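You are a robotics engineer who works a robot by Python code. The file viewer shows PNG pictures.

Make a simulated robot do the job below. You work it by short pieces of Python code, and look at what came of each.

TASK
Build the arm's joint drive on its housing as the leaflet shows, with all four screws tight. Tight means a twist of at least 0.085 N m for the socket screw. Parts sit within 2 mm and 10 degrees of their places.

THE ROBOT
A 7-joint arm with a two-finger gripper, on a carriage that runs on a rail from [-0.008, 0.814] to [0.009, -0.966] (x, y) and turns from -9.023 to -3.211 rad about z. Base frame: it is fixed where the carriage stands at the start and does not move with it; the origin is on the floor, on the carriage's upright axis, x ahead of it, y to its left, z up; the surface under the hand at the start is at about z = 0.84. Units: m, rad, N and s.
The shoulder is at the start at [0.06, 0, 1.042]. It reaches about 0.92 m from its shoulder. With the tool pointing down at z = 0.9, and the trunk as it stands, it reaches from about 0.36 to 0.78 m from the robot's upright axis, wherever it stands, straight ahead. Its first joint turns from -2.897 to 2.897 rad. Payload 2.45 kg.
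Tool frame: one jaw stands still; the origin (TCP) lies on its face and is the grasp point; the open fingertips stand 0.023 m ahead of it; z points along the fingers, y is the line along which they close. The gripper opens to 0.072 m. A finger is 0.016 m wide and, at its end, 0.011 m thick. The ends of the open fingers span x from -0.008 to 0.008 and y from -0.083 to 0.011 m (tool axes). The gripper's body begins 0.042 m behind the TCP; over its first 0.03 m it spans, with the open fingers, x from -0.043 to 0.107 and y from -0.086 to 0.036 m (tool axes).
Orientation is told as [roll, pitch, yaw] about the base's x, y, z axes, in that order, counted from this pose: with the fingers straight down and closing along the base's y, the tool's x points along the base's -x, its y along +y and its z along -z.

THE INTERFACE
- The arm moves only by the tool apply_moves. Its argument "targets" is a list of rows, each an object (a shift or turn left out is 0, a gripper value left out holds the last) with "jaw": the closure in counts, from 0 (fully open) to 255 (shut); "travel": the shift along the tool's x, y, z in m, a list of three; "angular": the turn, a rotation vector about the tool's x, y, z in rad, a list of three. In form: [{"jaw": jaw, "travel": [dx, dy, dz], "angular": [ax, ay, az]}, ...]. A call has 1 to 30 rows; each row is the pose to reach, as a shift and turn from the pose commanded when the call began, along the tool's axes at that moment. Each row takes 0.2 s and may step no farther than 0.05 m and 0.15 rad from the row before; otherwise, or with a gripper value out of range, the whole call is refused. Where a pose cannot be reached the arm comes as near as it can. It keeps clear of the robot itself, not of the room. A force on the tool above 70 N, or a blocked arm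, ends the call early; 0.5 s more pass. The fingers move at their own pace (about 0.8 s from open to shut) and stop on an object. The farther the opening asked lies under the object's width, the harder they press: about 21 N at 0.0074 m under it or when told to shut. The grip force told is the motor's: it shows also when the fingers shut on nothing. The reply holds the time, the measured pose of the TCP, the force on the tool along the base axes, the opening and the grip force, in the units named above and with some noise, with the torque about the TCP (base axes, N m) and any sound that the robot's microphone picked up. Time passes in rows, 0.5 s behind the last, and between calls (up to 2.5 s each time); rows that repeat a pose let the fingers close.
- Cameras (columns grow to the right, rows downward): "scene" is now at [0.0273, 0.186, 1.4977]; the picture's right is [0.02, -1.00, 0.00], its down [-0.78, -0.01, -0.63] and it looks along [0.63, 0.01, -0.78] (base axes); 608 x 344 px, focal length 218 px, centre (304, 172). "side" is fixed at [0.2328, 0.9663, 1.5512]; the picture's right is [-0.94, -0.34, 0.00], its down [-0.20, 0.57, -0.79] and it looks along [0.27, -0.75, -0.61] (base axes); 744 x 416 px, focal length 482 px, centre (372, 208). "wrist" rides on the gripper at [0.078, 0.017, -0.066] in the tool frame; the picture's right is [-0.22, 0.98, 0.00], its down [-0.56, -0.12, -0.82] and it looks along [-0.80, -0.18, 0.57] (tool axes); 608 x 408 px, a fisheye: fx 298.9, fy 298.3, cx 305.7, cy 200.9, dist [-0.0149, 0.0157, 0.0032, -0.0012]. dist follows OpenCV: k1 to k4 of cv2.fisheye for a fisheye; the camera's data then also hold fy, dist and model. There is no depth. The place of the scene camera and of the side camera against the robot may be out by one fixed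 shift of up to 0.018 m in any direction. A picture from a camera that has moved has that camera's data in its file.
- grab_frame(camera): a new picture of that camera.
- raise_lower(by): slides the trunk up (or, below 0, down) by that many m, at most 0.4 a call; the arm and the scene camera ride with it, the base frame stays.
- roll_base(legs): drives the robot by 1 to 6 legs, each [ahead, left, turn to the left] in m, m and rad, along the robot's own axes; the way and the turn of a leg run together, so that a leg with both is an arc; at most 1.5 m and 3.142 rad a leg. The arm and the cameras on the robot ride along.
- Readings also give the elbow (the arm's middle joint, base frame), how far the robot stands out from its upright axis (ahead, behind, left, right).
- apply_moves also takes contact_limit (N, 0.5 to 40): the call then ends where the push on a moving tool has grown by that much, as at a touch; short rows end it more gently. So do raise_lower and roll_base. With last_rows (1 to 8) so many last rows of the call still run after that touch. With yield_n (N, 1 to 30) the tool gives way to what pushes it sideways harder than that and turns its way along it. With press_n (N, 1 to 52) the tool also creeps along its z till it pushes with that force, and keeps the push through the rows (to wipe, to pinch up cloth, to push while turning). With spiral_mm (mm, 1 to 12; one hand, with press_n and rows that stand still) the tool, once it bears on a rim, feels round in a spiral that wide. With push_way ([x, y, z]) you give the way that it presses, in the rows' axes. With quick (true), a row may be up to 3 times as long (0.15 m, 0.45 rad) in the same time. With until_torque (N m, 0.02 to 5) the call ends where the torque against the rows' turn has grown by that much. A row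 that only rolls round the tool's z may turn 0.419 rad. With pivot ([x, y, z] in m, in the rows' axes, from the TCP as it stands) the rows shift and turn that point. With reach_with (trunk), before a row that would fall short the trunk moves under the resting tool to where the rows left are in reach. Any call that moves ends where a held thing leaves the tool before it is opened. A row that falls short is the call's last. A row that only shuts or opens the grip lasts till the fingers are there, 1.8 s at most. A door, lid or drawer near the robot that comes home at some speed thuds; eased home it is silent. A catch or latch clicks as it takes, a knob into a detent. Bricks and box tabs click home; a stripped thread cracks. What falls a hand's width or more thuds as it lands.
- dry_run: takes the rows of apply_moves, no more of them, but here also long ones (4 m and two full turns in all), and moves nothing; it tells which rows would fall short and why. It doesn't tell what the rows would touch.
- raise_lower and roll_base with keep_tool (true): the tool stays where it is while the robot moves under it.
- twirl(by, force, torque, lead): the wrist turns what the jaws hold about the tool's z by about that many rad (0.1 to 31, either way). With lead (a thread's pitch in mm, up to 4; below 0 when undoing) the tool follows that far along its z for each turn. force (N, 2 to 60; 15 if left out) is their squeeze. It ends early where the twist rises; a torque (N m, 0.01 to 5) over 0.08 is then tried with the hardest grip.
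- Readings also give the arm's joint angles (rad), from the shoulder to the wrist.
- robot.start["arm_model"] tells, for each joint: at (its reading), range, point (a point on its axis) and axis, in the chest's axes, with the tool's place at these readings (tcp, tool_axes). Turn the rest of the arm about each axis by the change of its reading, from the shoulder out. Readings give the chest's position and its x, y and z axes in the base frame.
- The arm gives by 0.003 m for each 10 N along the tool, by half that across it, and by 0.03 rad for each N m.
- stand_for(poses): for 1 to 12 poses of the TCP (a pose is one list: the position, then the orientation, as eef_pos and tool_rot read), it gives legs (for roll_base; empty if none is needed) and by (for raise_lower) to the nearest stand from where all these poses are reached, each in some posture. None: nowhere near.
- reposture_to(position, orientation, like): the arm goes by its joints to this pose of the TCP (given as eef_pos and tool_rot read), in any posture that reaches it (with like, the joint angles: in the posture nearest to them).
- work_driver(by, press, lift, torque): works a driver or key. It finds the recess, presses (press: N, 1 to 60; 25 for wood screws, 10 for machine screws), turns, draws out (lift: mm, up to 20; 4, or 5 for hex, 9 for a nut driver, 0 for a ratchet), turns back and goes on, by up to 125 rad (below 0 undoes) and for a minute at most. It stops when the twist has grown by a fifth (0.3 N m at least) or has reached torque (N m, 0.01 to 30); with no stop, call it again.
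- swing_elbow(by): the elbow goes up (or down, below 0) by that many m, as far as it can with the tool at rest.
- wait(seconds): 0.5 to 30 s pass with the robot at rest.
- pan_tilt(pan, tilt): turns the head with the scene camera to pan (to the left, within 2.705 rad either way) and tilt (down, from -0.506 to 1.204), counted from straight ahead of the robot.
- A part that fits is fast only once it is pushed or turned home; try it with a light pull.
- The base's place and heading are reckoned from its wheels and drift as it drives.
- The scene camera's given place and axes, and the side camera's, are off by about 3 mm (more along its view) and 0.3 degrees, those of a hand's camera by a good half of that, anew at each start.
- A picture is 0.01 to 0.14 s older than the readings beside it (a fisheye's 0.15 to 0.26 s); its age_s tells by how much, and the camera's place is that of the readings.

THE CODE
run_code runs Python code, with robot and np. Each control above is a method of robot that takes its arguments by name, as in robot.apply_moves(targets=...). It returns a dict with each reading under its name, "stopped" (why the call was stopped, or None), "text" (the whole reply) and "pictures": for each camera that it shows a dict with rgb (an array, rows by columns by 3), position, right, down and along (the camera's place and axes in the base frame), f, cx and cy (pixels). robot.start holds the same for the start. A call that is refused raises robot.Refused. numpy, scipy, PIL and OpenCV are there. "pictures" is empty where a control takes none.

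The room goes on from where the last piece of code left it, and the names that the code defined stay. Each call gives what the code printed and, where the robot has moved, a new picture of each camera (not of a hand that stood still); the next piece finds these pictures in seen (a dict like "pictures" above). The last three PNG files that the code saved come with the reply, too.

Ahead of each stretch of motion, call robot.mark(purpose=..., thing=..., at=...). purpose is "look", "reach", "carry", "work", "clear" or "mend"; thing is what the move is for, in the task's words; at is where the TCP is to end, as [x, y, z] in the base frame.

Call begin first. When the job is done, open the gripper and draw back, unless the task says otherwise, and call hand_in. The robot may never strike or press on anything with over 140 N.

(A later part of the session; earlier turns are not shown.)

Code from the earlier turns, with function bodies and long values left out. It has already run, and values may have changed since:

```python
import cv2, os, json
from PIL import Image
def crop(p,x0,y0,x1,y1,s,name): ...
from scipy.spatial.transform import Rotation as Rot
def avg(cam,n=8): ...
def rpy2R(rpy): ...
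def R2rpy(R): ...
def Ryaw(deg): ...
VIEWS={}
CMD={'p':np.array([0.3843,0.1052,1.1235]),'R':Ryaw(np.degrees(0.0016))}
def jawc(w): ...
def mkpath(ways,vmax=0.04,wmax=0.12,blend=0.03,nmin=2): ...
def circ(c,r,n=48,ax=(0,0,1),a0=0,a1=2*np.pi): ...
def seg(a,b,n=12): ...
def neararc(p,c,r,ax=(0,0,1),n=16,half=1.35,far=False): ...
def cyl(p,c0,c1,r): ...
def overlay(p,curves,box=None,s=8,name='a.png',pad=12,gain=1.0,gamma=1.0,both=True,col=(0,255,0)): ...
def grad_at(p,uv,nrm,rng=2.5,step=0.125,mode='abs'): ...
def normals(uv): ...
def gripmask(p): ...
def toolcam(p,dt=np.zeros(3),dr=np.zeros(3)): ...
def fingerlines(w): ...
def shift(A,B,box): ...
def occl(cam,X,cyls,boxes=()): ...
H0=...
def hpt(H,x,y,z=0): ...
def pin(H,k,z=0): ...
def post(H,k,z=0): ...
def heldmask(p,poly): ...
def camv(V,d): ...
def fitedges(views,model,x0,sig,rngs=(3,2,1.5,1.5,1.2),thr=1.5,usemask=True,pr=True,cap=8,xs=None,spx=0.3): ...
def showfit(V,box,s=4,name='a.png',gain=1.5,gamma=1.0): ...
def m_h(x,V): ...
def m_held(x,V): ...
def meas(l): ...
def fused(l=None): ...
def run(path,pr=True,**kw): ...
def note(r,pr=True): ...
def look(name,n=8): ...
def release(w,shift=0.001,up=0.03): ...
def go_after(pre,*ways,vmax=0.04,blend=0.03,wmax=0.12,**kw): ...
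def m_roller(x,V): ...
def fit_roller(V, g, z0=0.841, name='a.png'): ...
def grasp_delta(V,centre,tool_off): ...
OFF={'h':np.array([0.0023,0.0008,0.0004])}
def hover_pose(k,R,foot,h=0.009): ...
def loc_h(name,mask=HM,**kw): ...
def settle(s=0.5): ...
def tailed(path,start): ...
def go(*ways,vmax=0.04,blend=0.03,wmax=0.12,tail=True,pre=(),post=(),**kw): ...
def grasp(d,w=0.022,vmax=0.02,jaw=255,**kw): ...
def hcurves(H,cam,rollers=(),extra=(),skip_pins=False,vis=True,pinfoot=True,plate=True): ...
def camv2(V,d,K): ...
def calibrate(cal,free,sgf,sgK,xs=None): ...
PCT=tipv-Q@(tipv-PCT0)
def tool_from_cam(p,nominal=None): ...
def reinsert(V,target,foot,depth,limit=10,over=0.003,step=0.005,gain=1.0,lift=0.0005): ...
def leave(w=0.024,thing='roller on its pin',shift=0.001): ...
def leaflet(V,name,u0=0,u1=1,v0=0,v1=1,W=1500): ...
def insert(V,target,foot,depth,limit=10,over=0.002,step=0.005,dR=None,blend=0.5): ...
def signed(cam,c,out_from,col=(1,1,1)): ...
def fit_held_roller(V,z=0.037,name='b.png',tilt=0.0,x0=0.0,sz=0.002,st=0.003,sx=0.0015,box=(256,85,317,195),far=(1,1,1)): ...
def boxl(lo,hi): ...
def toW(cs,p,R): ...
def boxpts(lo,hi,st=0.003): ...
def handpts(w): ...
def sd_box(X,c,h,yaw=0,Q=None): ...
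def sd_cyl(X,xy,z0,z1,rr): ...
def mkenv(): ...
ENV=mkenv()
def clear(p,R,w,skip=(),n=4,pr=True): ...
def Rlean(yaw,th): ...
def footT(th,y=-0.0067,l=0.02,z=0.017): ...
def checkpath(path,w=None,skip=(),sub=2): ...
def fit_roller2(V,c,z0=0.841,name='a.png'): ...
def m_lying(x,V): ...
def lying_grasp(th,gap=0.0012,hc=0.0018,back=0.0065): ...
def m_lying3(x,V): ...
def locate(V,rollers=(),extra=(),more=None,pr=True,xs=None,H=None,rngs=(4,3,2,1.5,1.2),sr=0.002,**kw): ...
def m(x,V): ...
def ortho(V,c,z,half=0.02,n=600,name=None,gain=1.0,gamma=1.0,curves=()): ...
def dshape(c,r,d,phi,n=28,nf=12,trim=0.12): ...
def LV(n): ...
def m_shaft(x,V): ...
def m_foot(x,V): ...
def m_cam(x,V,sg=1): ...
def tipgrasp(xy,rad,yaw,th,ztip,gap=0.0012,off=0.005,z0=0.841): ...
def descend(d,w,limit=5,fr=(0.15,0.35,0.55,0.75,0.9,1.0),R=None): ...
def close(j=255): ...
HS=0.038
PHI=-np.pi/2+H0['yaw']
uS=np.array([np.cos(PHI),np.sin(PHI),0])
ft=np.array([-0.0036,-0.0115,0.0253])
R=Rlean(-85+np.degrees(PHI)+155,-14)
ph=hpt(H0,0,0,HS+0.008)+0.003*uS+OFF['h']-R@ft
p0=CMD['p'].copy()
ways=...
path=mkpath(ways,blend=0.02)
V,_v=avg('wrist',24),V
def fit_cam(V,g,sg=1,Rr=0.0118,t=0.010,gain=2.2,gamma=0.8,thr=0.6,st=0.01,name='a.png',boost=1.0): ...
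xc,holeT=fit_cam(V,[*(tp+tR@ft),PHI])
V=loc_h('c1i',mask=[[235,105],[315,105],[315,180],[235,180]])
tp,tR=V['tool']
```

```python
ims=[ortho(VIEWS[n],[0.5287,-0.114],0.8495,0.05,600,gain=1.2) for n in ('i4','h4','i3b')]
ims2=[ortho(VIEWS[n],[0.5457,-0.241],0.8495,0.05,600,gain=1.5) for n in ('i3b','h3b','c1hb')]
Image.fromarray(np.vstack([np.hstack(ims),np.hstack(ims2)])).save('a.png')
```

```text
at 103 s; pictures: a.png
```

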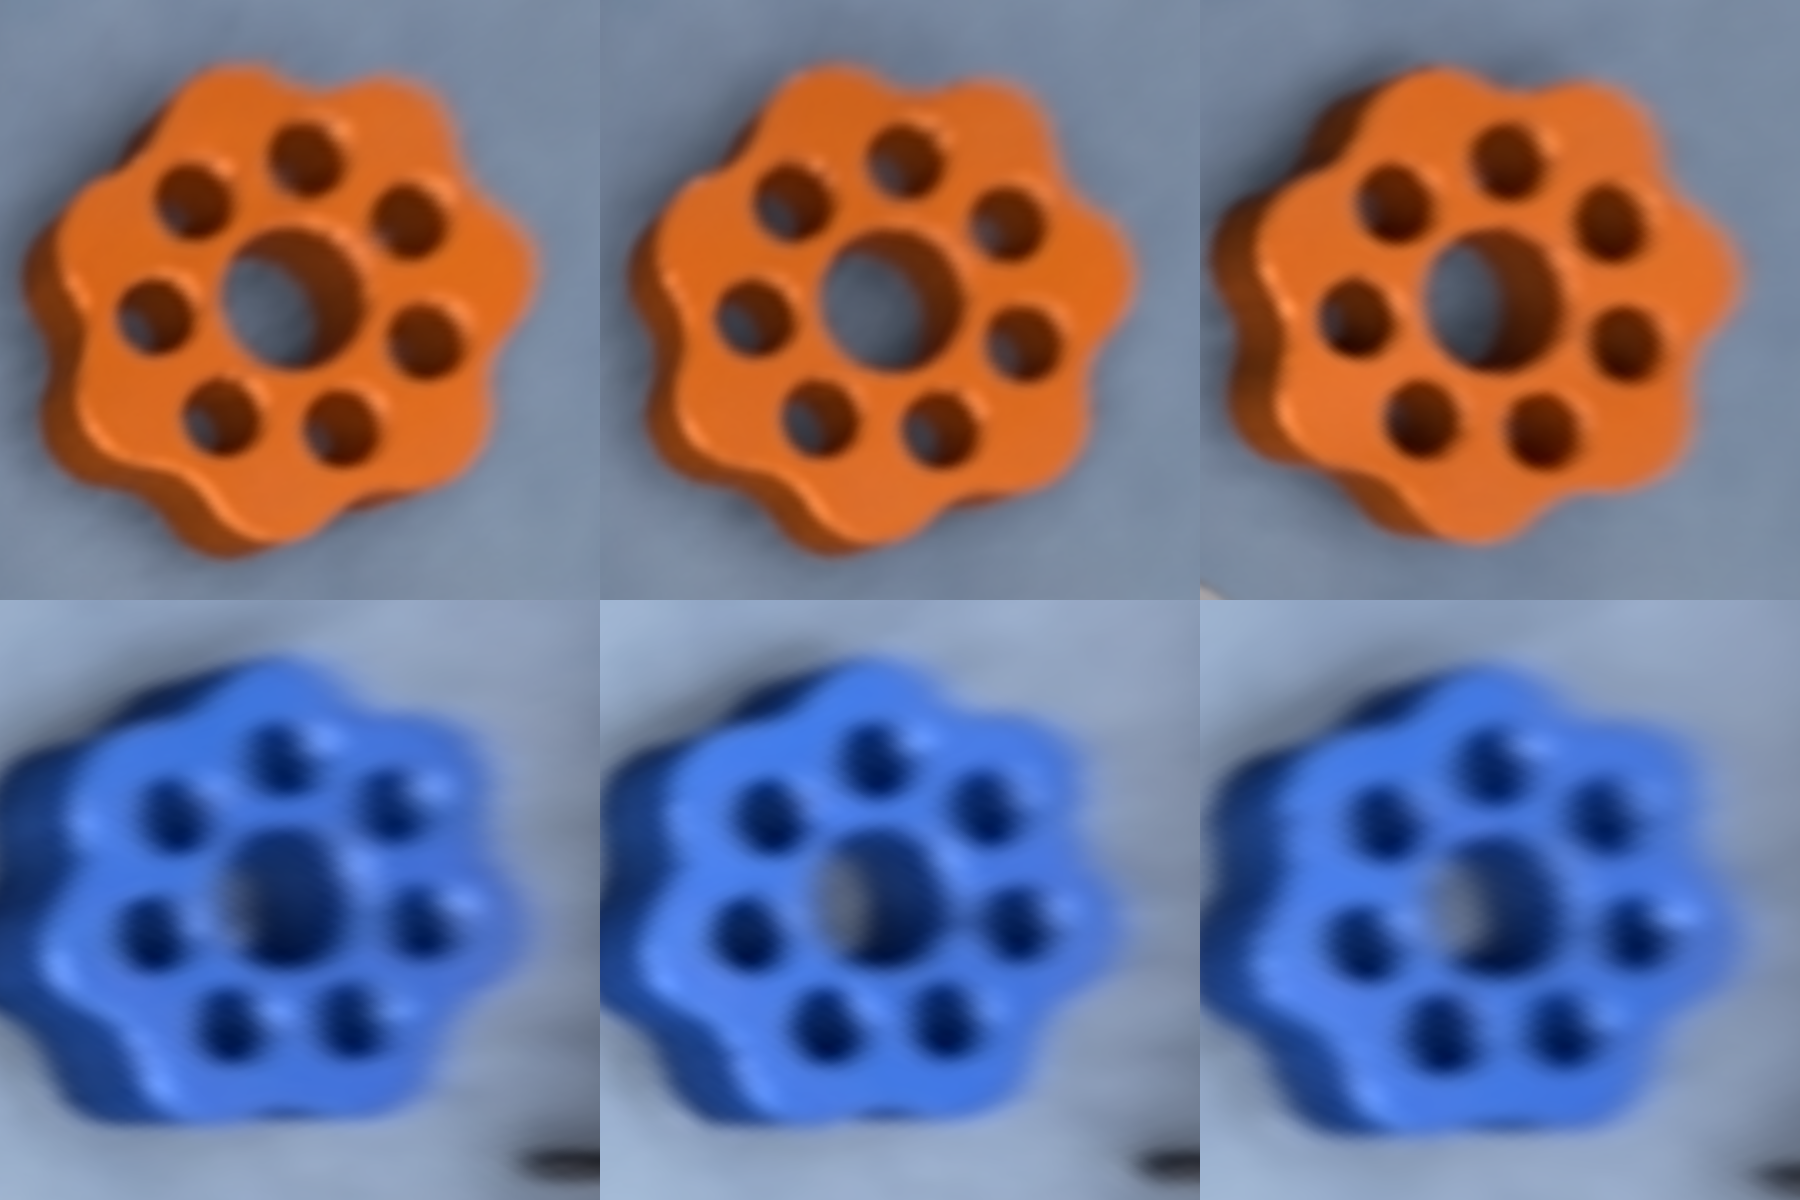

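```python
def cyc(off=0.0073,n=280,Rr=0.0455,e=0.003):
    t=np.linspace(0,2*np.pi,n+1); z=Rr*np.exp(1j*t)-e*np.exp(8j*t); dz=1j*Rr*np.exp(1j*t)-8j*e*np.exp(8j*t); nrm=-1j*dz/np.abs(dz)
    return z-off*nrm,nrm     # valley at angle 0
def c3(z,c,th,h): z=z*np.exp(1j*th); return np.c_[c[0]+z.real,c[1]+z.imag,np.full(len(z),h)]
DP=dict(off=0.0073,rho=0.0233,rh=0.0063,rc=0.0121,t=0.009,ch=0.0007)
def disc_curves(cam,c,th,z0,blue=False,P_=None,Q=None,holes=True,n=210):
    P_=P_ or DP; z,nr=cyc(P_['off'],n); t=P_['t']; ch=P_['ch']; out=[]
    c0=np.array([c[0],c[1],z0]); tf=(lambda X: X) if Q is None else (lambda X: c0+(X-c0)@Q.T)
    N=c3(nr,[0,0],th,0); top=c3(z-0.3*ch*nr,c,th,z0+t-0.5*ch); bot=c3(z,c,th,z0+ch)
    d=cam['position']-top; d[:,2]=0; d/=np.linalg.norm(d,axis=1)[:,None]; f=np.sum(N*d,1)
    out.append((tf(top),'abs',f<-0.1)); out.append((tf(bot),'abs',f>0.35))
    if holes:
        for k in range(7):
            a=th+2*np.pi*(k+0.5*blue)/7; h=np.array([c[0]+P_['rho']*np.cos(a),c[1]+P_['rho']*np.sin(a),z0+t-ch]); out.append(tf(circ(h,P_['rh'],20)))
        out.append(tf(circ([c[0],c[1],z0+t-ch],P_['rc'],36)))
    return out
vs=[LV(n) for n in ('i4','h4','i3b','h3b','c1i','i7')]
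for i,q in enumerate(vs): q['idx']=i
def m(x,V):
    P_=dict(off=x[0],rho=x[1],rh=x[2],rc=x[3],t=x[4],ch=0.0007); i=7+2*V['idx']
    return disc_curves(V,[0.5287+x[i],-0.1135+x[i+1]],x[5],x[6],P_=P_)
x=fitedges(vs,m,[0.0073,0.0233,0.0063,0.0121,0.009,np.radians(-6),0.841]+[0.0002,0.0003]*6,[0.001,0.001,0.001,0.001,0.002,0.1,0.0005]+[0.001]*12,rngs=(3,2,1.5,1.2),thr=2,cap=10); print(np.degrees(x[5]))
showfit(vs[0],(30,45,140,150),s=9,gain=1.2)
DP.update(off=x[0],rho=x[1],rh=x[2],rc=x[3],t=x[4]); ORANGE=np.array([0.5287+x[7::2].mean(),-0.1135+x[8::2].mean(),x[5]]); print(ORANGE)
```

```text
fit [  8.03  23.2    6.33  12.     9.69 -93.05 840.59   0.19   0.73  -0.07   0.91  -0.11   0.6   -0.21   0.9   -0.15  -0.64   0.51  -0.07] 
 sd [0.05 0.03 0.02 0.03 0.04 0.59 0.21 0.13 0.21 0.11 0.17 0.04 0.26 0.04 0.22 0.05 0.29 0.21 0.33] n 2107 med px 0.18
-5.331224852792607
[ 0.5287 -0.1131 -0.093 ]
at 103 s; pictures: a.png
```

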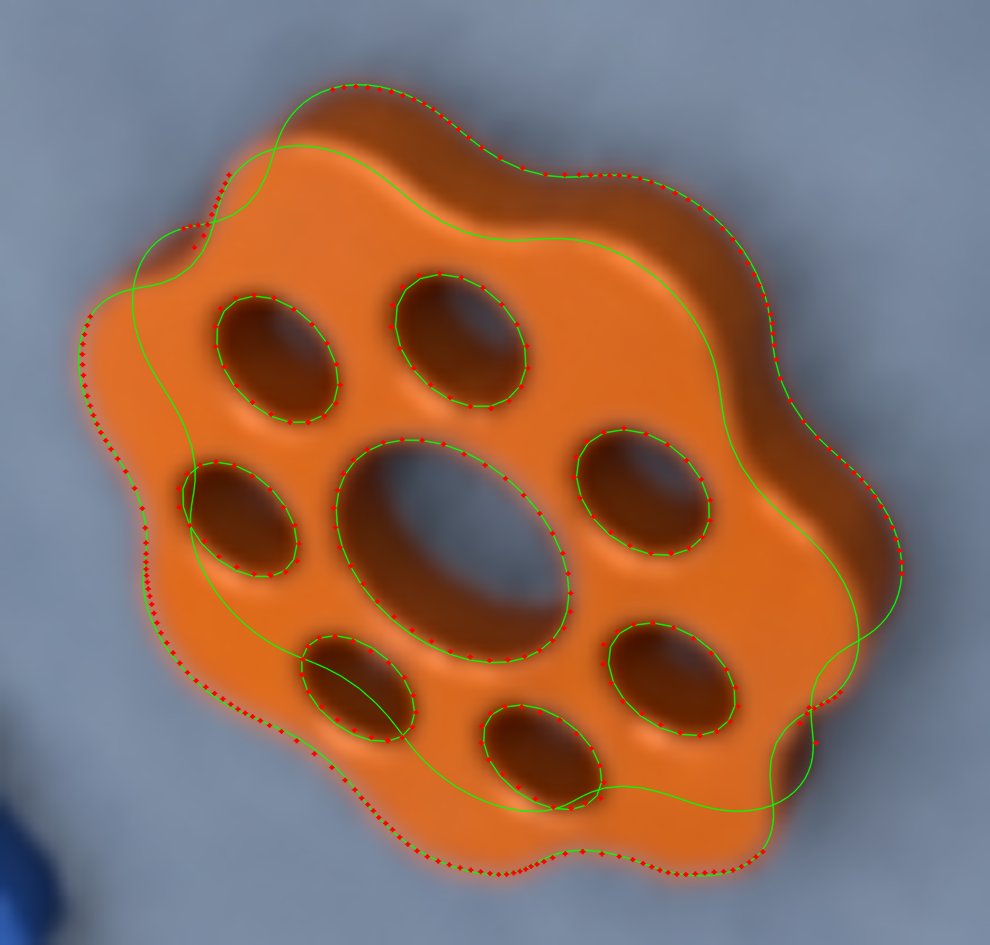

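```python
z,nr=cyc(0.0078,2800)
rol=0.0455*np.exp(1j*np.pi/4*np.arange(8))-0.003; pst=0.0729*np.exp(1j*(np.pi/4+np.pi/2*np.arange(4)))-0.003
def rect_d(P_,x0,x1,y0,y1):
    dx=np.maximum(np.maximum(x0-P_.real,P_.real-x1),0); dy=np.maximum(np.maximum(y0-P_.imag,P_.imag-y1),0); return np.hypot(dx,dy)
res_=[]
for al in np.arange(0,180,1.0):
    rot=np.exp(-1j*np.radians(al)); zz=z*rot; nn=nr*rot; rr=rol*rot; pp=pst*rot
    for s in np.arange(-0.034,0.0341,0.0005):
        m_=np.abs(zz.real-s)<=0.008; y=zz.imag[m_]; i1=np.argmax(y); i0=np.argmin(y); w=y[i1]-y[i0]
        if w>0.0705: continue
        cl=min((rect_d(rr,s-0.008,s+0.008,y[i1],y[i1]+0.014)-0.007).min(),(rect_d(rr,s-0.008,s+0.008,y[i0]-0.018,y[i0])-0.007).min())
        cp=min((rect_d(pp,s-0.008,s+0.008,y[i1],y[i1]+0.016)-0.007).min(),(rect_d(pp,s-0.008,s+0.008,y[i0]-0.02,y[i0])-0.007).min())
        res_.append((cl,cp,w,al,s,zz.real[m_][i1]-s,zz.real[m_][i0]-s,np.degrees(np.angle(nn[m_][i1]/1j)),np.degrees(np.angle(nn[m_][i0]/-1j))))
A=np.array(res_); A[:,[0,1,2,4,5,6]]*=1000
ok=A[(np.abs(A[:,7])<25)&(np.abs(A[:,8])<25)]; ok=ok[np.argsort(-ok[:,0])]
print('clr roller, clr post, width, angle, offset, contact1, contact0, n1, n0'); print(np.round(ok[:25],1))
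print(np.round(ok[np.argsort(ok[:,2])][:6],1))
b=ok[0]; im=np.full((900,900,3),255,np.uint8); f=lambda q: np.round(np.c_[450+q.real*6500,450-q.imag*6500]).astype(np.int32)
cv2.polylines(im,[f(z)],True,(255,100,0),2)
for q in np.r_[rol,pst]: cv2.circle(im,tuple(int(x) for x in f(np.array([q]))[0]),int(0.007*6500),(0,0,0),1)
rot=np.exp(1j*np.radians(b[3])); zz=z/rot; s=b[4]/1000; y=zz.imag[np.abs(zz.real-s)<=0.008]
for y0,y1 in ((y.max(),y.max()+0.012),(y.min()-0.012,y.min())): cv2.polylines(im,[f(np.array([s-0.008+1j*y0,s+0.008+1j*y0,s+0.008+1j*y1,s-0.008+1j*y1])*rot)],True,(100,0,200),2)
Image.fromarray(im).save('a.png')
```

```text
clr roller, clr post, width, angle, offset, contact1, contact0, n1, n0
[[  1.   20.   69.    0.  -19.5   1.7   1.7  -0.1   0.1]
 [  1.   20.5  69.    0.  -19.    1.2   1.2  -0.1   0.1]
 [  0.8   9.7  69.5  45.  -18.5   8.    3.3  24.5  -0. ]
 [  0.8   9.7  69.5 135.   18.5  -8.   -3.3 -24.5   0. ]
 [  0.5  19.5  69.    0.  -20.    2.2   2.2  -0.1   0.1]
 [  0.5  21.   69.    0.  -18.5   0.7   0.7  -0.1   0.1]
 [  0.5  11.6  69.4  43.  -20.    7.9   5.7  23.9   0. ]
 [  0.5  11.6  69.4 137.   20.   -7.9  -5.7 -23.9  -0. ]
 [  0.4  19.2  69.    1.  -19.5   2.1   1.4  -0.1   0.1]
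 [  0.4  19.2  69.  179.   19.5  -2.1  -1.4   0.1  -0.1]
 [  0.4  10.7  69.4  44.  -19.5   7.9   4.8  22.9   0.2]
 [  0.4  10.7  69.4 136.   19.5  -7.9  -4.8 -22.9  -0.2]
 [  0.3   9.9  69.2  45.  -19.    7.9   3.8  21.   -0. ]
 [  0.3   9.9  69.2 135.   19.   -7.9  -3.8 -21.    0. ]
 [  0.2  19.7  69.  179.   19.   -1.6  -0.9   0.1  -0.1]
 [  0.2  19.7  69.    1.  -19.    1.6   0.9  -0.1   0.1]
 [  0.2   9.3  69.1  46.  -18.5   7.9   3.   20.    0.1]
 [  0.2   9.3  69.1 134.   18.5  -7.9  -3.  -20.   -0.1]
 [  0.1   9.1  69.3 134.   18.   -7.9  -2.5 -22.6  -0.1]
 [  0.1   9.1  69.3  46.  -18.    7.9   2.5  22.6   0.1]
 [  0.1  19.   69.    0.  -20.5   2.7   2.7  -0.1   0.1]
 [ -0.   21.5  69.    0.  -18.    0.2   0.2  -0.1   0.1]
 [ -0.   12.   69.2  43.  -20.5   7.9   6.2  21.3   0. ]
 [ -0.   12.   69.2 137.   20.5  -7.9  -6.2 -21.3  -0. ]
 [ -0.1  18.7  69.    1.  -20.    2.6   1.9  -0.1   0.1]]
[[ -7.    2.3  49.9   0.   34.   -7.9  -7.9 -16.2  16.2]
 [ -3.6  22.2  49.9  26.  -34.    8.    7.9  15.7 -16.8]
 [ -3.6  22.2  49.9 154.   34.   -8.   -7.9 -15.7  16.8]
 [ -7.   27.6  49.9 129.  -34.    7.9   7.9  15.3 -17.2]
 [ -7.   27.6  49.9  51.   34.   -7.9  -7.9 -15.3  17.2]
 [ -2.9  22.1  49.9  25.  -34.    7.9   8.   17.8 -14.8]]
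at 103 s; pictures: a.png
```

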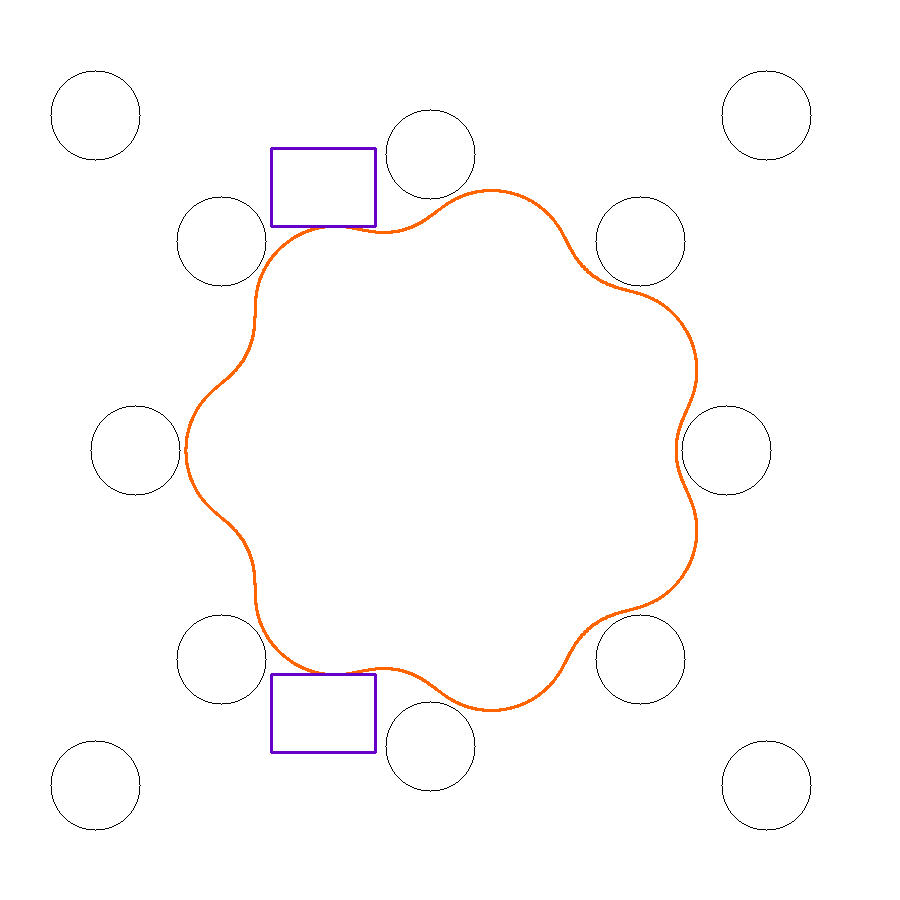

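```python
leave(w=0.029,thing='brass cam')
def disc_grasp(c,th,ztip=0.8425,gap=0.0015,s=0.01925,flip=False):
    """valley direction th; returns TCP, R, disc foot centre in tool (once closed)"""
    yaw=np.degrees(th)+(180 if flip else 0); R=Ryaw(yaw); ft=np.array([s if flip else -s,-0.0345-gap,ztip+0.023-0.841])
    p=np.r_[c[:2],0.841]-R@ft; ft[1]+=gap; return p,R,ft
pg,R,ft=disc_grasp(ORANGE[:2]+[0.002,0.0005],ORANGE[2]); clear(pg,R,0.072,skip=('table',))
robot.mark(purpose='reach',thing='orange disc',at=list(pg))
p0=CMD['p'].copy()
ways=[(p0+[0,0,0.058],None),([0.535,0.0,0.985],Rlean(-12,-6),jawc(0.06)),(pg+[0,0.008,0.08],R,0),(pg+[0,0,0.016],R,0)]
path=mkpath(ways,blend=0.02); assert checkpath(path,skip=('shaft','plate'))>2
r=go(*ways,blend=0.02); settle()
V=look('o1')
def fit_disc(V,g,blue=False,z0=0.841,sz=0.0004,box=None,name='a.png',rngs=(5,3,2,1.5,1.2),thr=2):
    m=lambda x,V: disc_curves(V,x[:2],x[2],x[3],blue)
    x=fitedges([V],m,[g[0],g[1],g[2],z0],[0.002,0.002,0.03,sz],rngs=rngs,thr=thr,cap=10)
    showfit(V,box or (120,30,380,230),s=5,gain=1.2,name=name); return x
xd=fit_disc(V,[ORANGE[0]+0.002,ORANGE[1]+0.0005,ORANGE[2]])
f,tR=V['fp']; print('in tool',tR.T@(np.r_[xd[:2],xd[3]]-f),'yaw diff',np.degrees(xd[2]-R2rpy(tR)[2]))
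```

```text
t 103.6 pos [0.5469, 0.0865, 0.9243] rot [-0.001, 0.244, -0.34] F [0.7, 1.9, 0.6] T [0.04, -0.05, -0.04] w 0.029 0.1 STOP: 
[(56.3, 'body', 'plate'), (58.1, 'cam', 'plate'), (61.0, 'wrist', 'post2'), (61.3, 'motor', 'plate')]
path clearance (2.1, 'mov', 'pin6', 0, array([0.547, 0.088, 0.933]))
t 106.3 pos [0.5136, -0.0753, 0.8803] rot [0.003, 0.002, -0.092] F [-1.8, 0.2, -0.7] T [0.0, -0.01, 0.0] w 0.0723 0.0 STOP: 
t 106.8 pos [0.5137, -0.0752, 0.8804] rot [0.003, 0.002, -0.094] F [-0.2, -0.2, -1.1] T [0.0, -0.01, 0.0] w 0.0723 0.0 STOP: 
   | mean force: [0.15, 0.13, -0.17]
o1 cmd [ 0.5149 -0.075   0.8815] fused [ 0.5143 -0.0746  0.8816] [ 0.0031  0.0009 -0.0934]
fit [ 529.87 -113.53  -94.68  841.32] 
 sd [0.04 0.04 0.93 0.05] n 303 med px 0.16
in tool [-0.0191 -0.0374  0.0401] yaw diff -0.07039615937625426
at 107 s; pictures: scene, wrist, side, a.png
```

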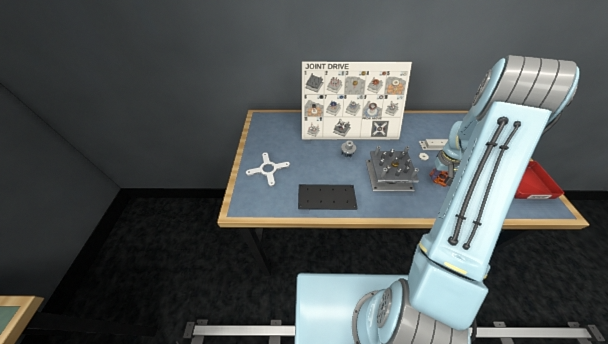

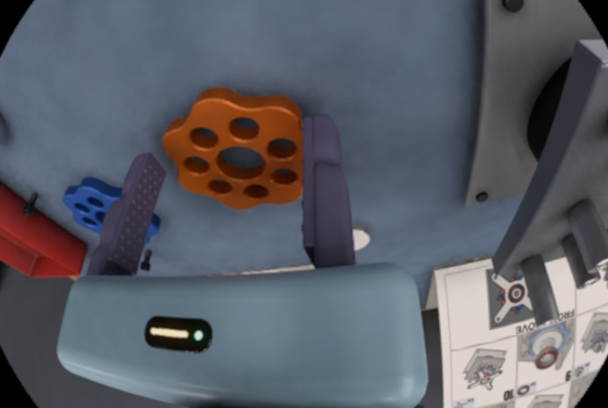

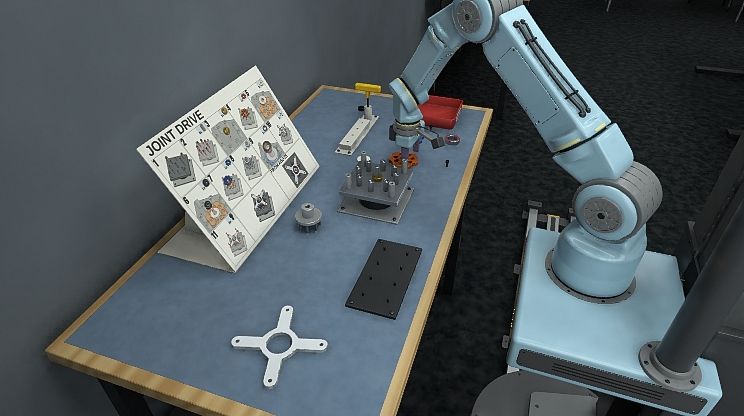

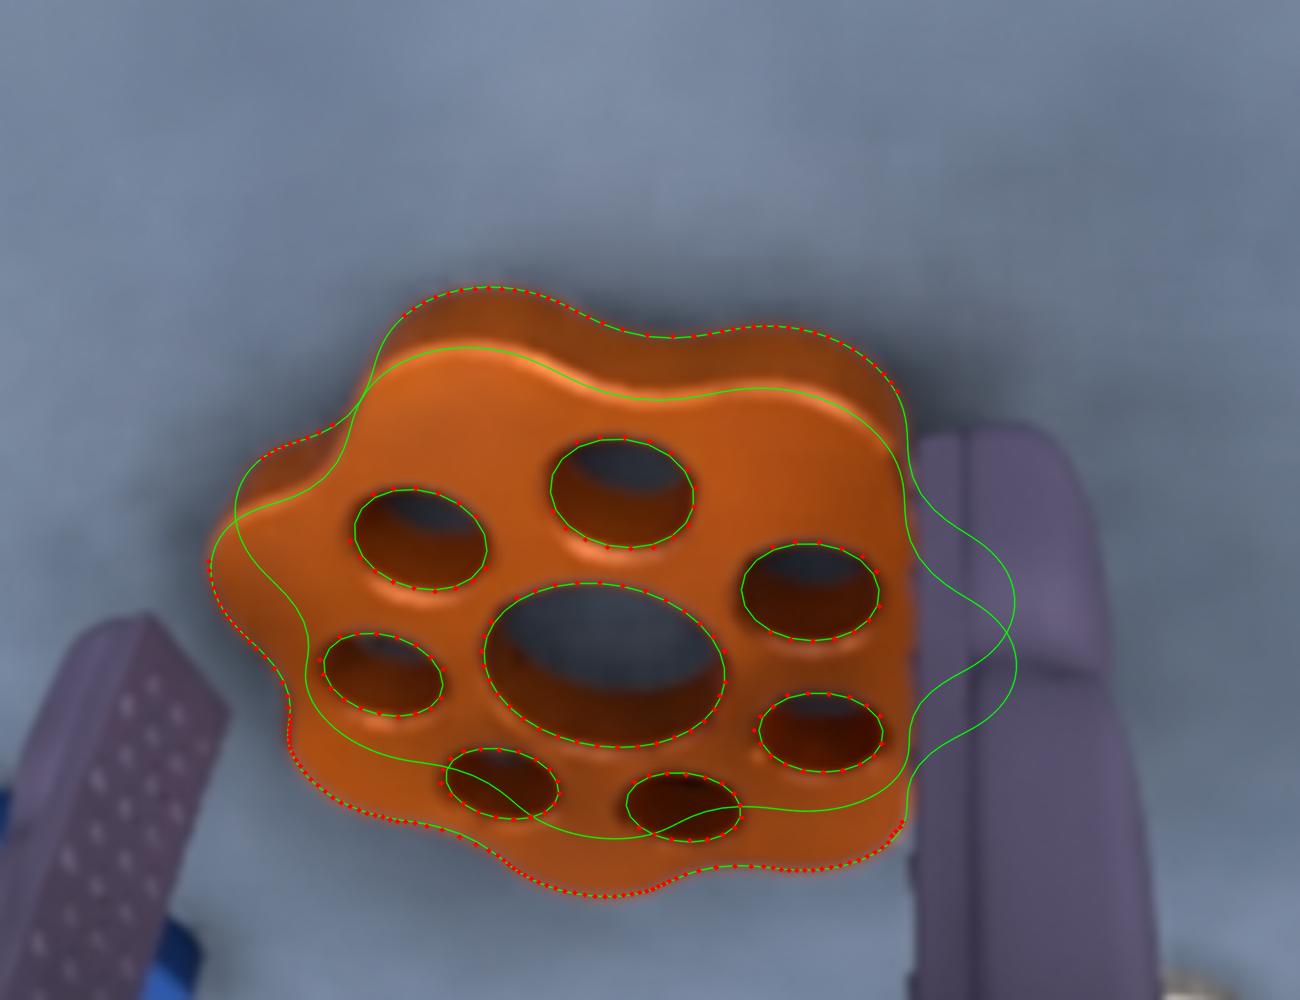

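```python
fv=[]
for n in ('o1','r7a','r3a','r2a','r1a','r8a','h3b','h2b','h4','c1h','r6a','W1'):
    q=toolcam(VIEWS[n]); q.pop('sm',None); q['w']=VIEWS[n]['rd']['width'] if 'rd' in VIEWS[n] else 0.072; q['nm']=n; fv.append(q)
PUR=np.array([0.5,-1,0.5])/np.linalg.norm([0.5,-1,0.5])
def m_f(x,V):
    cam={k:V[k] for k in ('f','cx','cy','fy','dist','model','right','down','along')}; cam['position']=PCT+x[:3]
    b,dl,zt,sl=x[3],x[4],0.023,x[5]; w=V['w']; w=0.072 if w>0.07 else w
    y=lambda z: dl+sl*(zt-z)
    out=[]
    ins=np.array([0,-w-0.003,0.012])
    out.append(signed(cam,seg([-b,-w-y(0.02),0.02],[-b,-w-y(-0.025),-0.025],24),[0,-w-dl,0.0],-PUR)+()) if w>0.015 else None
    out.append(signed(cam,seg([b-0.002,-w-dl,zt],[-b+0.002,-w-dl,zt],14),[0,-w-dl,0.015],-PUR)) if w>0.015 else None
    out.append(signed(cam,seg([b,-w-dl-0.0007,zt],[b,-w-dl-0.003,zt],6),[b,-w-0.002,0.015],-PUR))
    out.append(signed(cam,seg([b,dl+0.0007,zt],[b,dl+0.003,zt],6),[b,0.002,0.015],-PUR))
    out.append(signed(cam,seg([b,y(0.022),0.022],[b,y(-0.025),-0.025],24),[b,0.003,0.0],-PUR))
    return cam,out
xf=fitedges(fv,m_f,[0,0,0,0.008,0.0005,0],[0.0015,0.0015,0.0015,0.0005,0.0005,0.01],rngs=(3,2,1.5,1.2),thr=0.8,cap=3,usemask=False)
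showfit(fv[0],(110,100,330,270),s=6,gain=1.6); showfit(fv[2],(200,100,350,270),s=6,gain=1.6,name='b.png')
```

```text
fit [ 0.76  0.76 -1.8   7.49  0.75  1.53] 
 sd [0.07 0.03 0.09 0.03 0.02 0.79] n 668 med px 0.25
at 107 s; pictures: a.png, b.png
```

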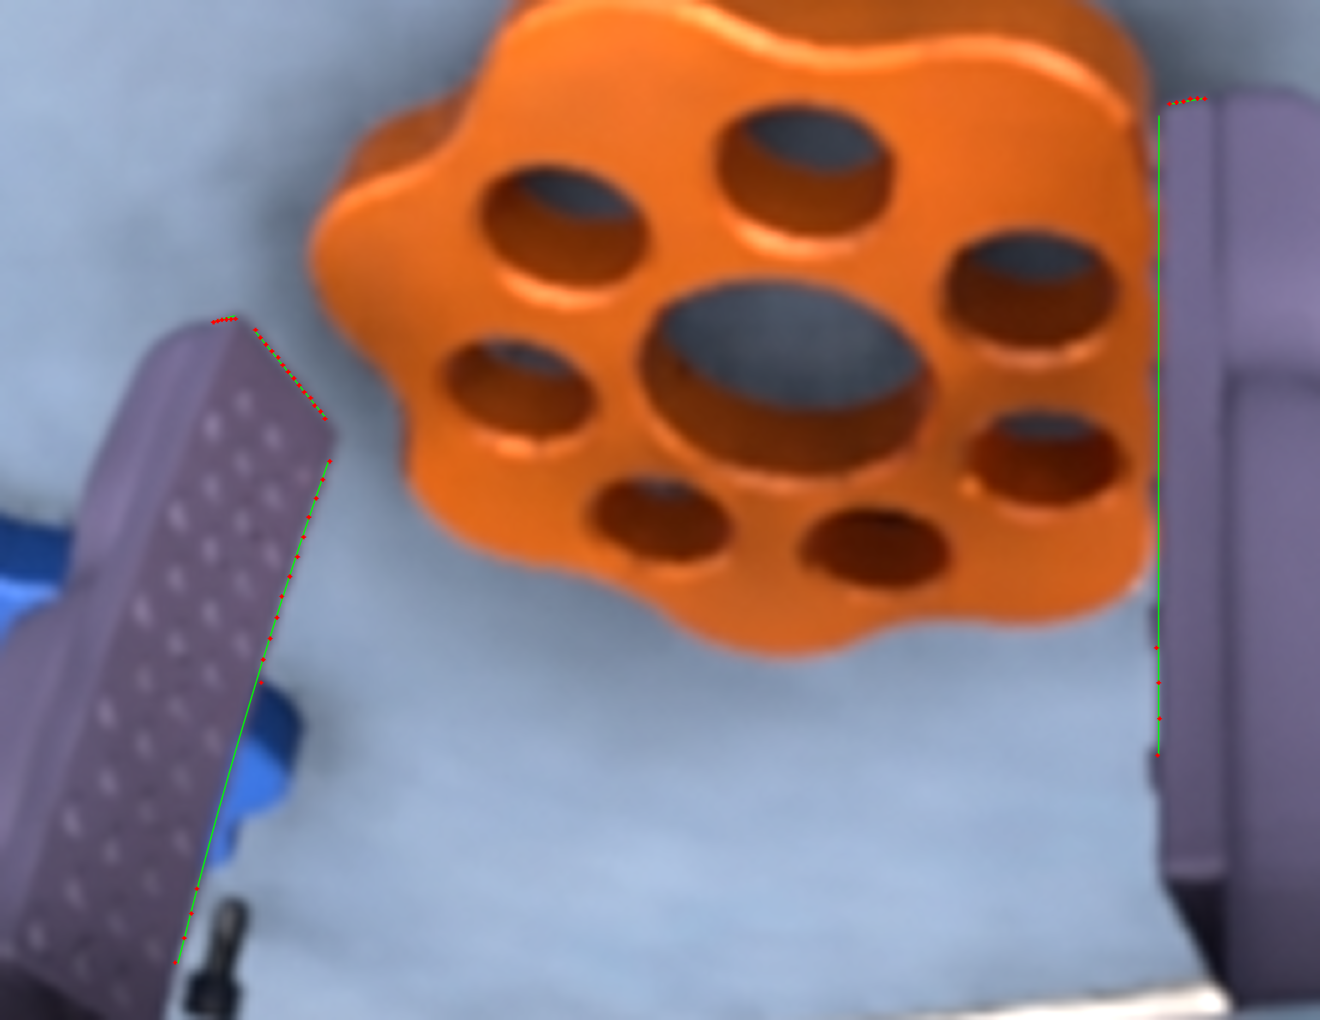

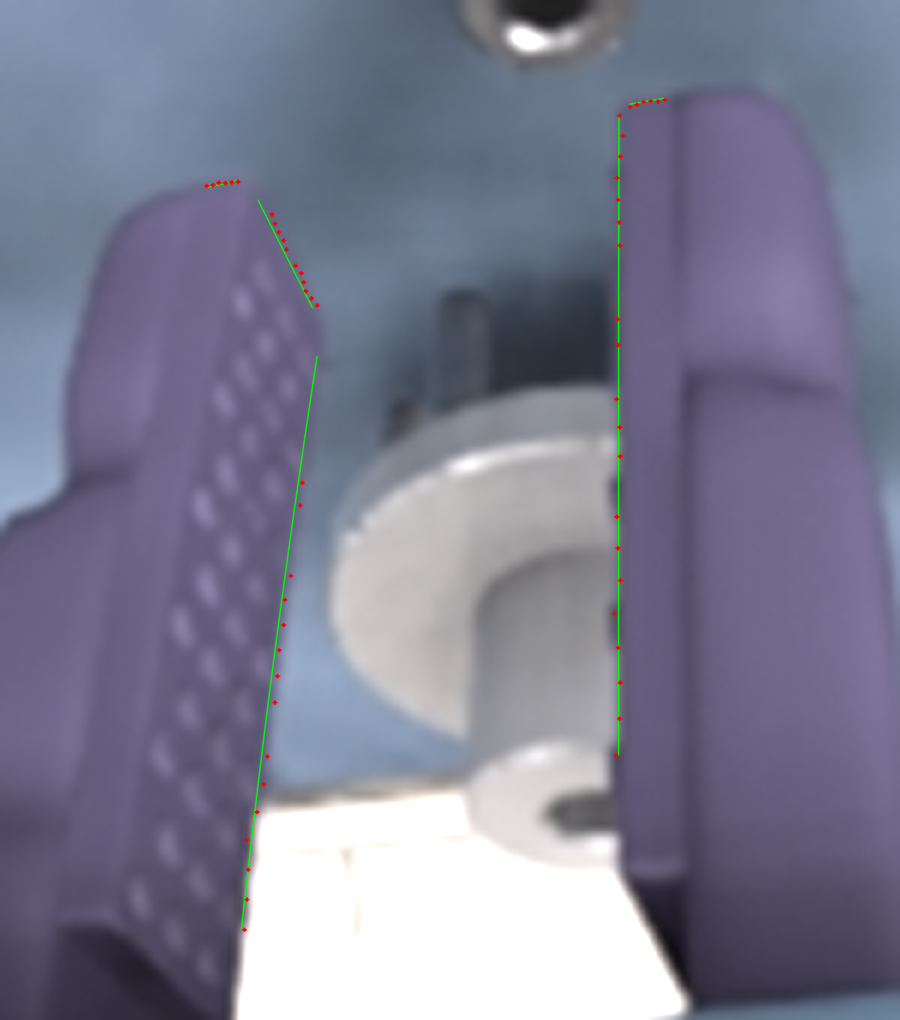

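```python
want=np.array([-0.01885,-0.0364,0.0253])
have=tR.T@(np.r_[xd[:2],xd[3]]-f); d=tR@(have-want); print(d)
r=descend(d,0.072,limit=4,fr=(0.15,0.35,0.55,0.75,0.9,0.98,1.0,1.0))
V=look('o2'); xd=fit_disc(V,xd,sz=0.001)
f,tR=V['fp']; have=tR.T@(np.r_[xd[:2],xd[3]]-f); print('in tool',have,'yaw diff',np.degrees(xd[2]-R2rpy(tR)[2]))
```

```text
[ 0.0002 -0.001  -0.0148]
t 108.5 pos [0.5133, -0.0763, 0.865] rot [0.003, 0.002, -0.094] F [-0.4, 1.0, 0.1] T [0.0, -0.03, -0.01] w 0.0723 0.0 STOP: 
o2 cmd [ 0.5151 -0.0759  0.8667] fused [ 0.5141 -0.0756  0.8666] [ 0.0026  0.0022 -0.094 ]
fit [ 529.6  -113.18  -94.09  839.34] 
 sd [0.04 0.04 0.99 0.04] n 282 med px 0.19
in tool [-0.019  -0.036   0.0271] yaw diff -0.0033141609394474938
at 109 s; pictures: scene, wrist, side, a.png
```

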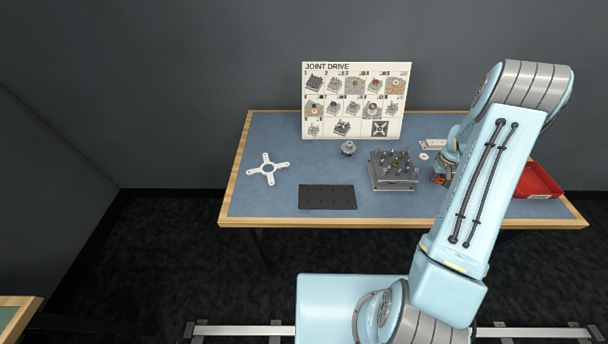

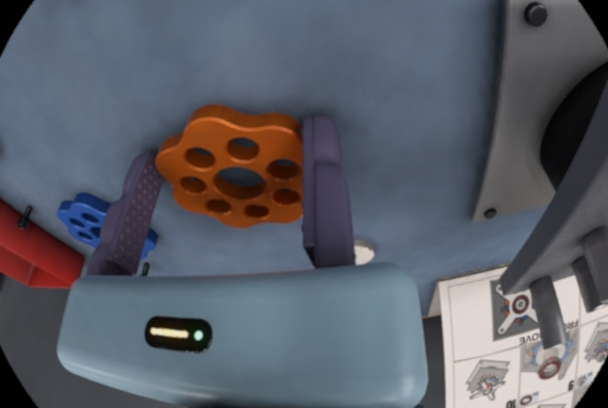

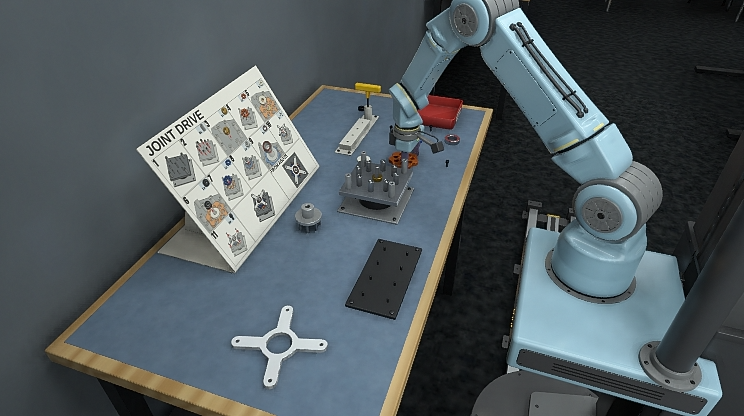

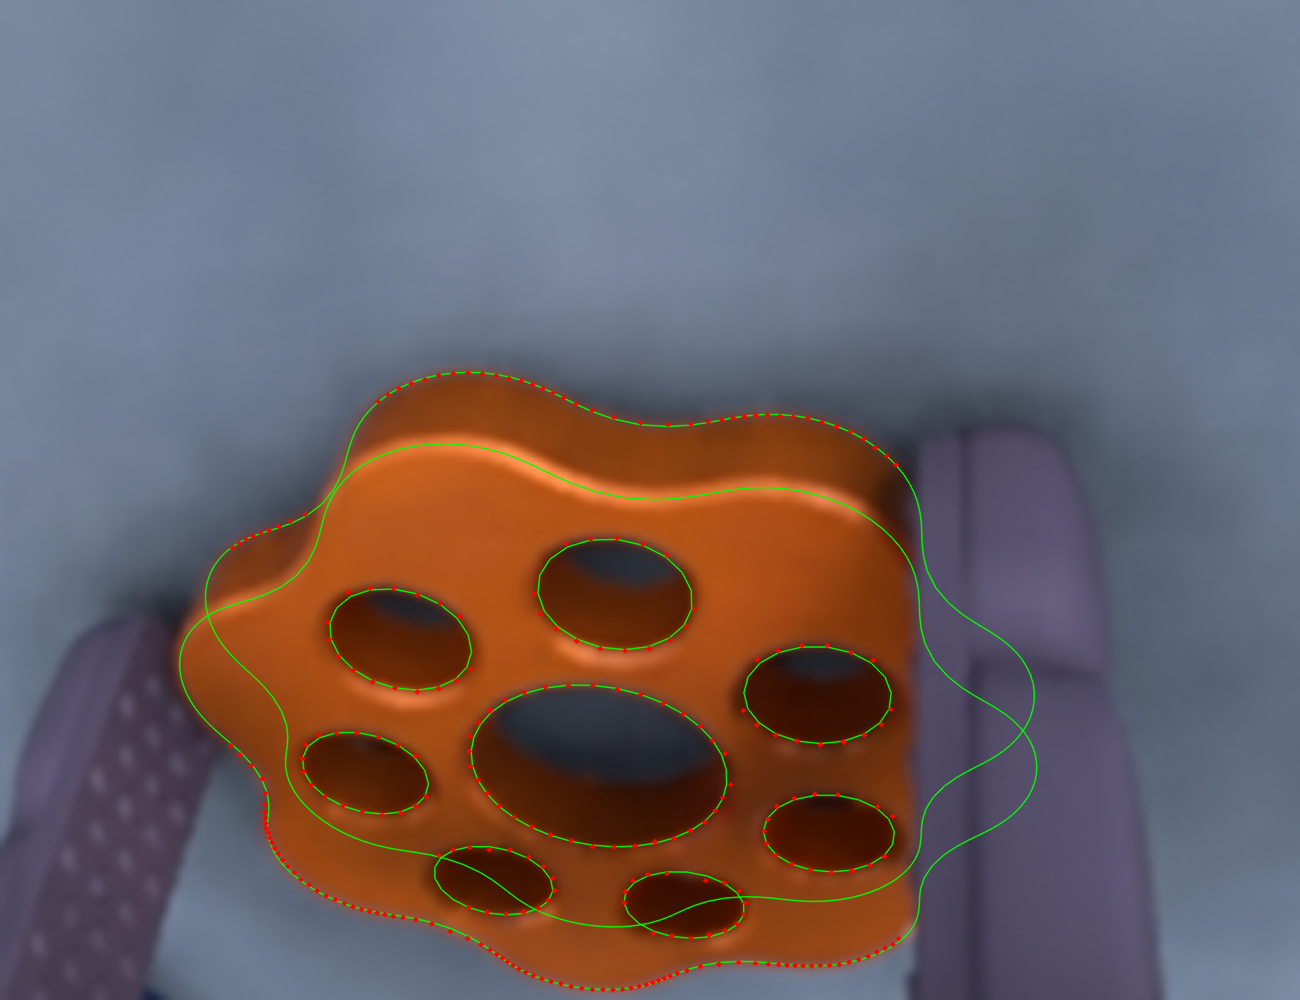

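```python
p=CMD['p']+[0,0,-0.001]
r=run([(p,CMD['R'],0),(p,CMD['R'],255),(p,CMD['R'],255),(p,CMD['R'],255)])
V=look('o3'); xd=fit_disc(V,xd,sz=0.001)
f,tR=V['fp']; have=tR.T@(np.r_[xd[:2],xd[3]]-f); dy=xd[2]-R2rpy(tR)[2]; print('in tool',have,'yaw diff',np.degrees(dy))
assert r['width']>0.066 and abs(dy)<0.03 and abs(have[0]+0.0189)<0.0009
R=rpy2R([0,0,PHI-dy]); ph=hpt(H0,0,0,HS+0.006)+0.003*uS+[0.0015,0.0005,0]-R@have; p0=CMD['p'].copy()
robot.mark(purpose='carry',thing='orange disc onto the brass cam',at=list(ph-[0,0,HS+0.006]))
ways=[(p0+[0,0,0.06],None),(p0+[0.01,0.03,0.122],Ryaw(-22)),(ph+[-0.005,-0.025,0.018],Ryaw(-80)),(ph+[0,0,0.01],R),(ph,R)]
path=mkpath(ways,blend=0.02); assert checkpath(path,w=0.069,skip=('table',))>4
for p_,R_,_ in path:
    X=p_+circ(have,0.041,40)@R_.T; m_=min(ENV[k](X).min() for k in ENV if k!='table'); print(round(m_*1000),end=' ')
```

```text
t 109.6 pos [0.514, -0.0775, 0.8654] rot [0.003, 0.002, -0.094] F [0.6, -0.2, -0.3] T [0.02, 0.05, -0.01] w 0.0695 20.8 STOP: 
   | mean force: [0.06, -0.03, 0.43]
o3 cmd [ 0.5151 -0.0759  0.8657] fused [ 0.5146 -0.0756  0.8661] [ 0.0032  0.0022 -0.0937]
fit [ 530.66 -112.02 -111.51  840.11] 
 sd [0.04 0.04 0.98 0.04] n 276 med px 0.16
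in tool [-0.0195 -0.0348  0.0259] yaw diff -1.0228986606651453
path clearance (20.9, 'mov', 'pin4', 15, array([0.575, 0.097, 0.97 ]))
79 82 77 76 75 64 53 43 34 28 26 26 23 24 25 18
at 110 s; pictures: scene, wrist, side, a.png
```

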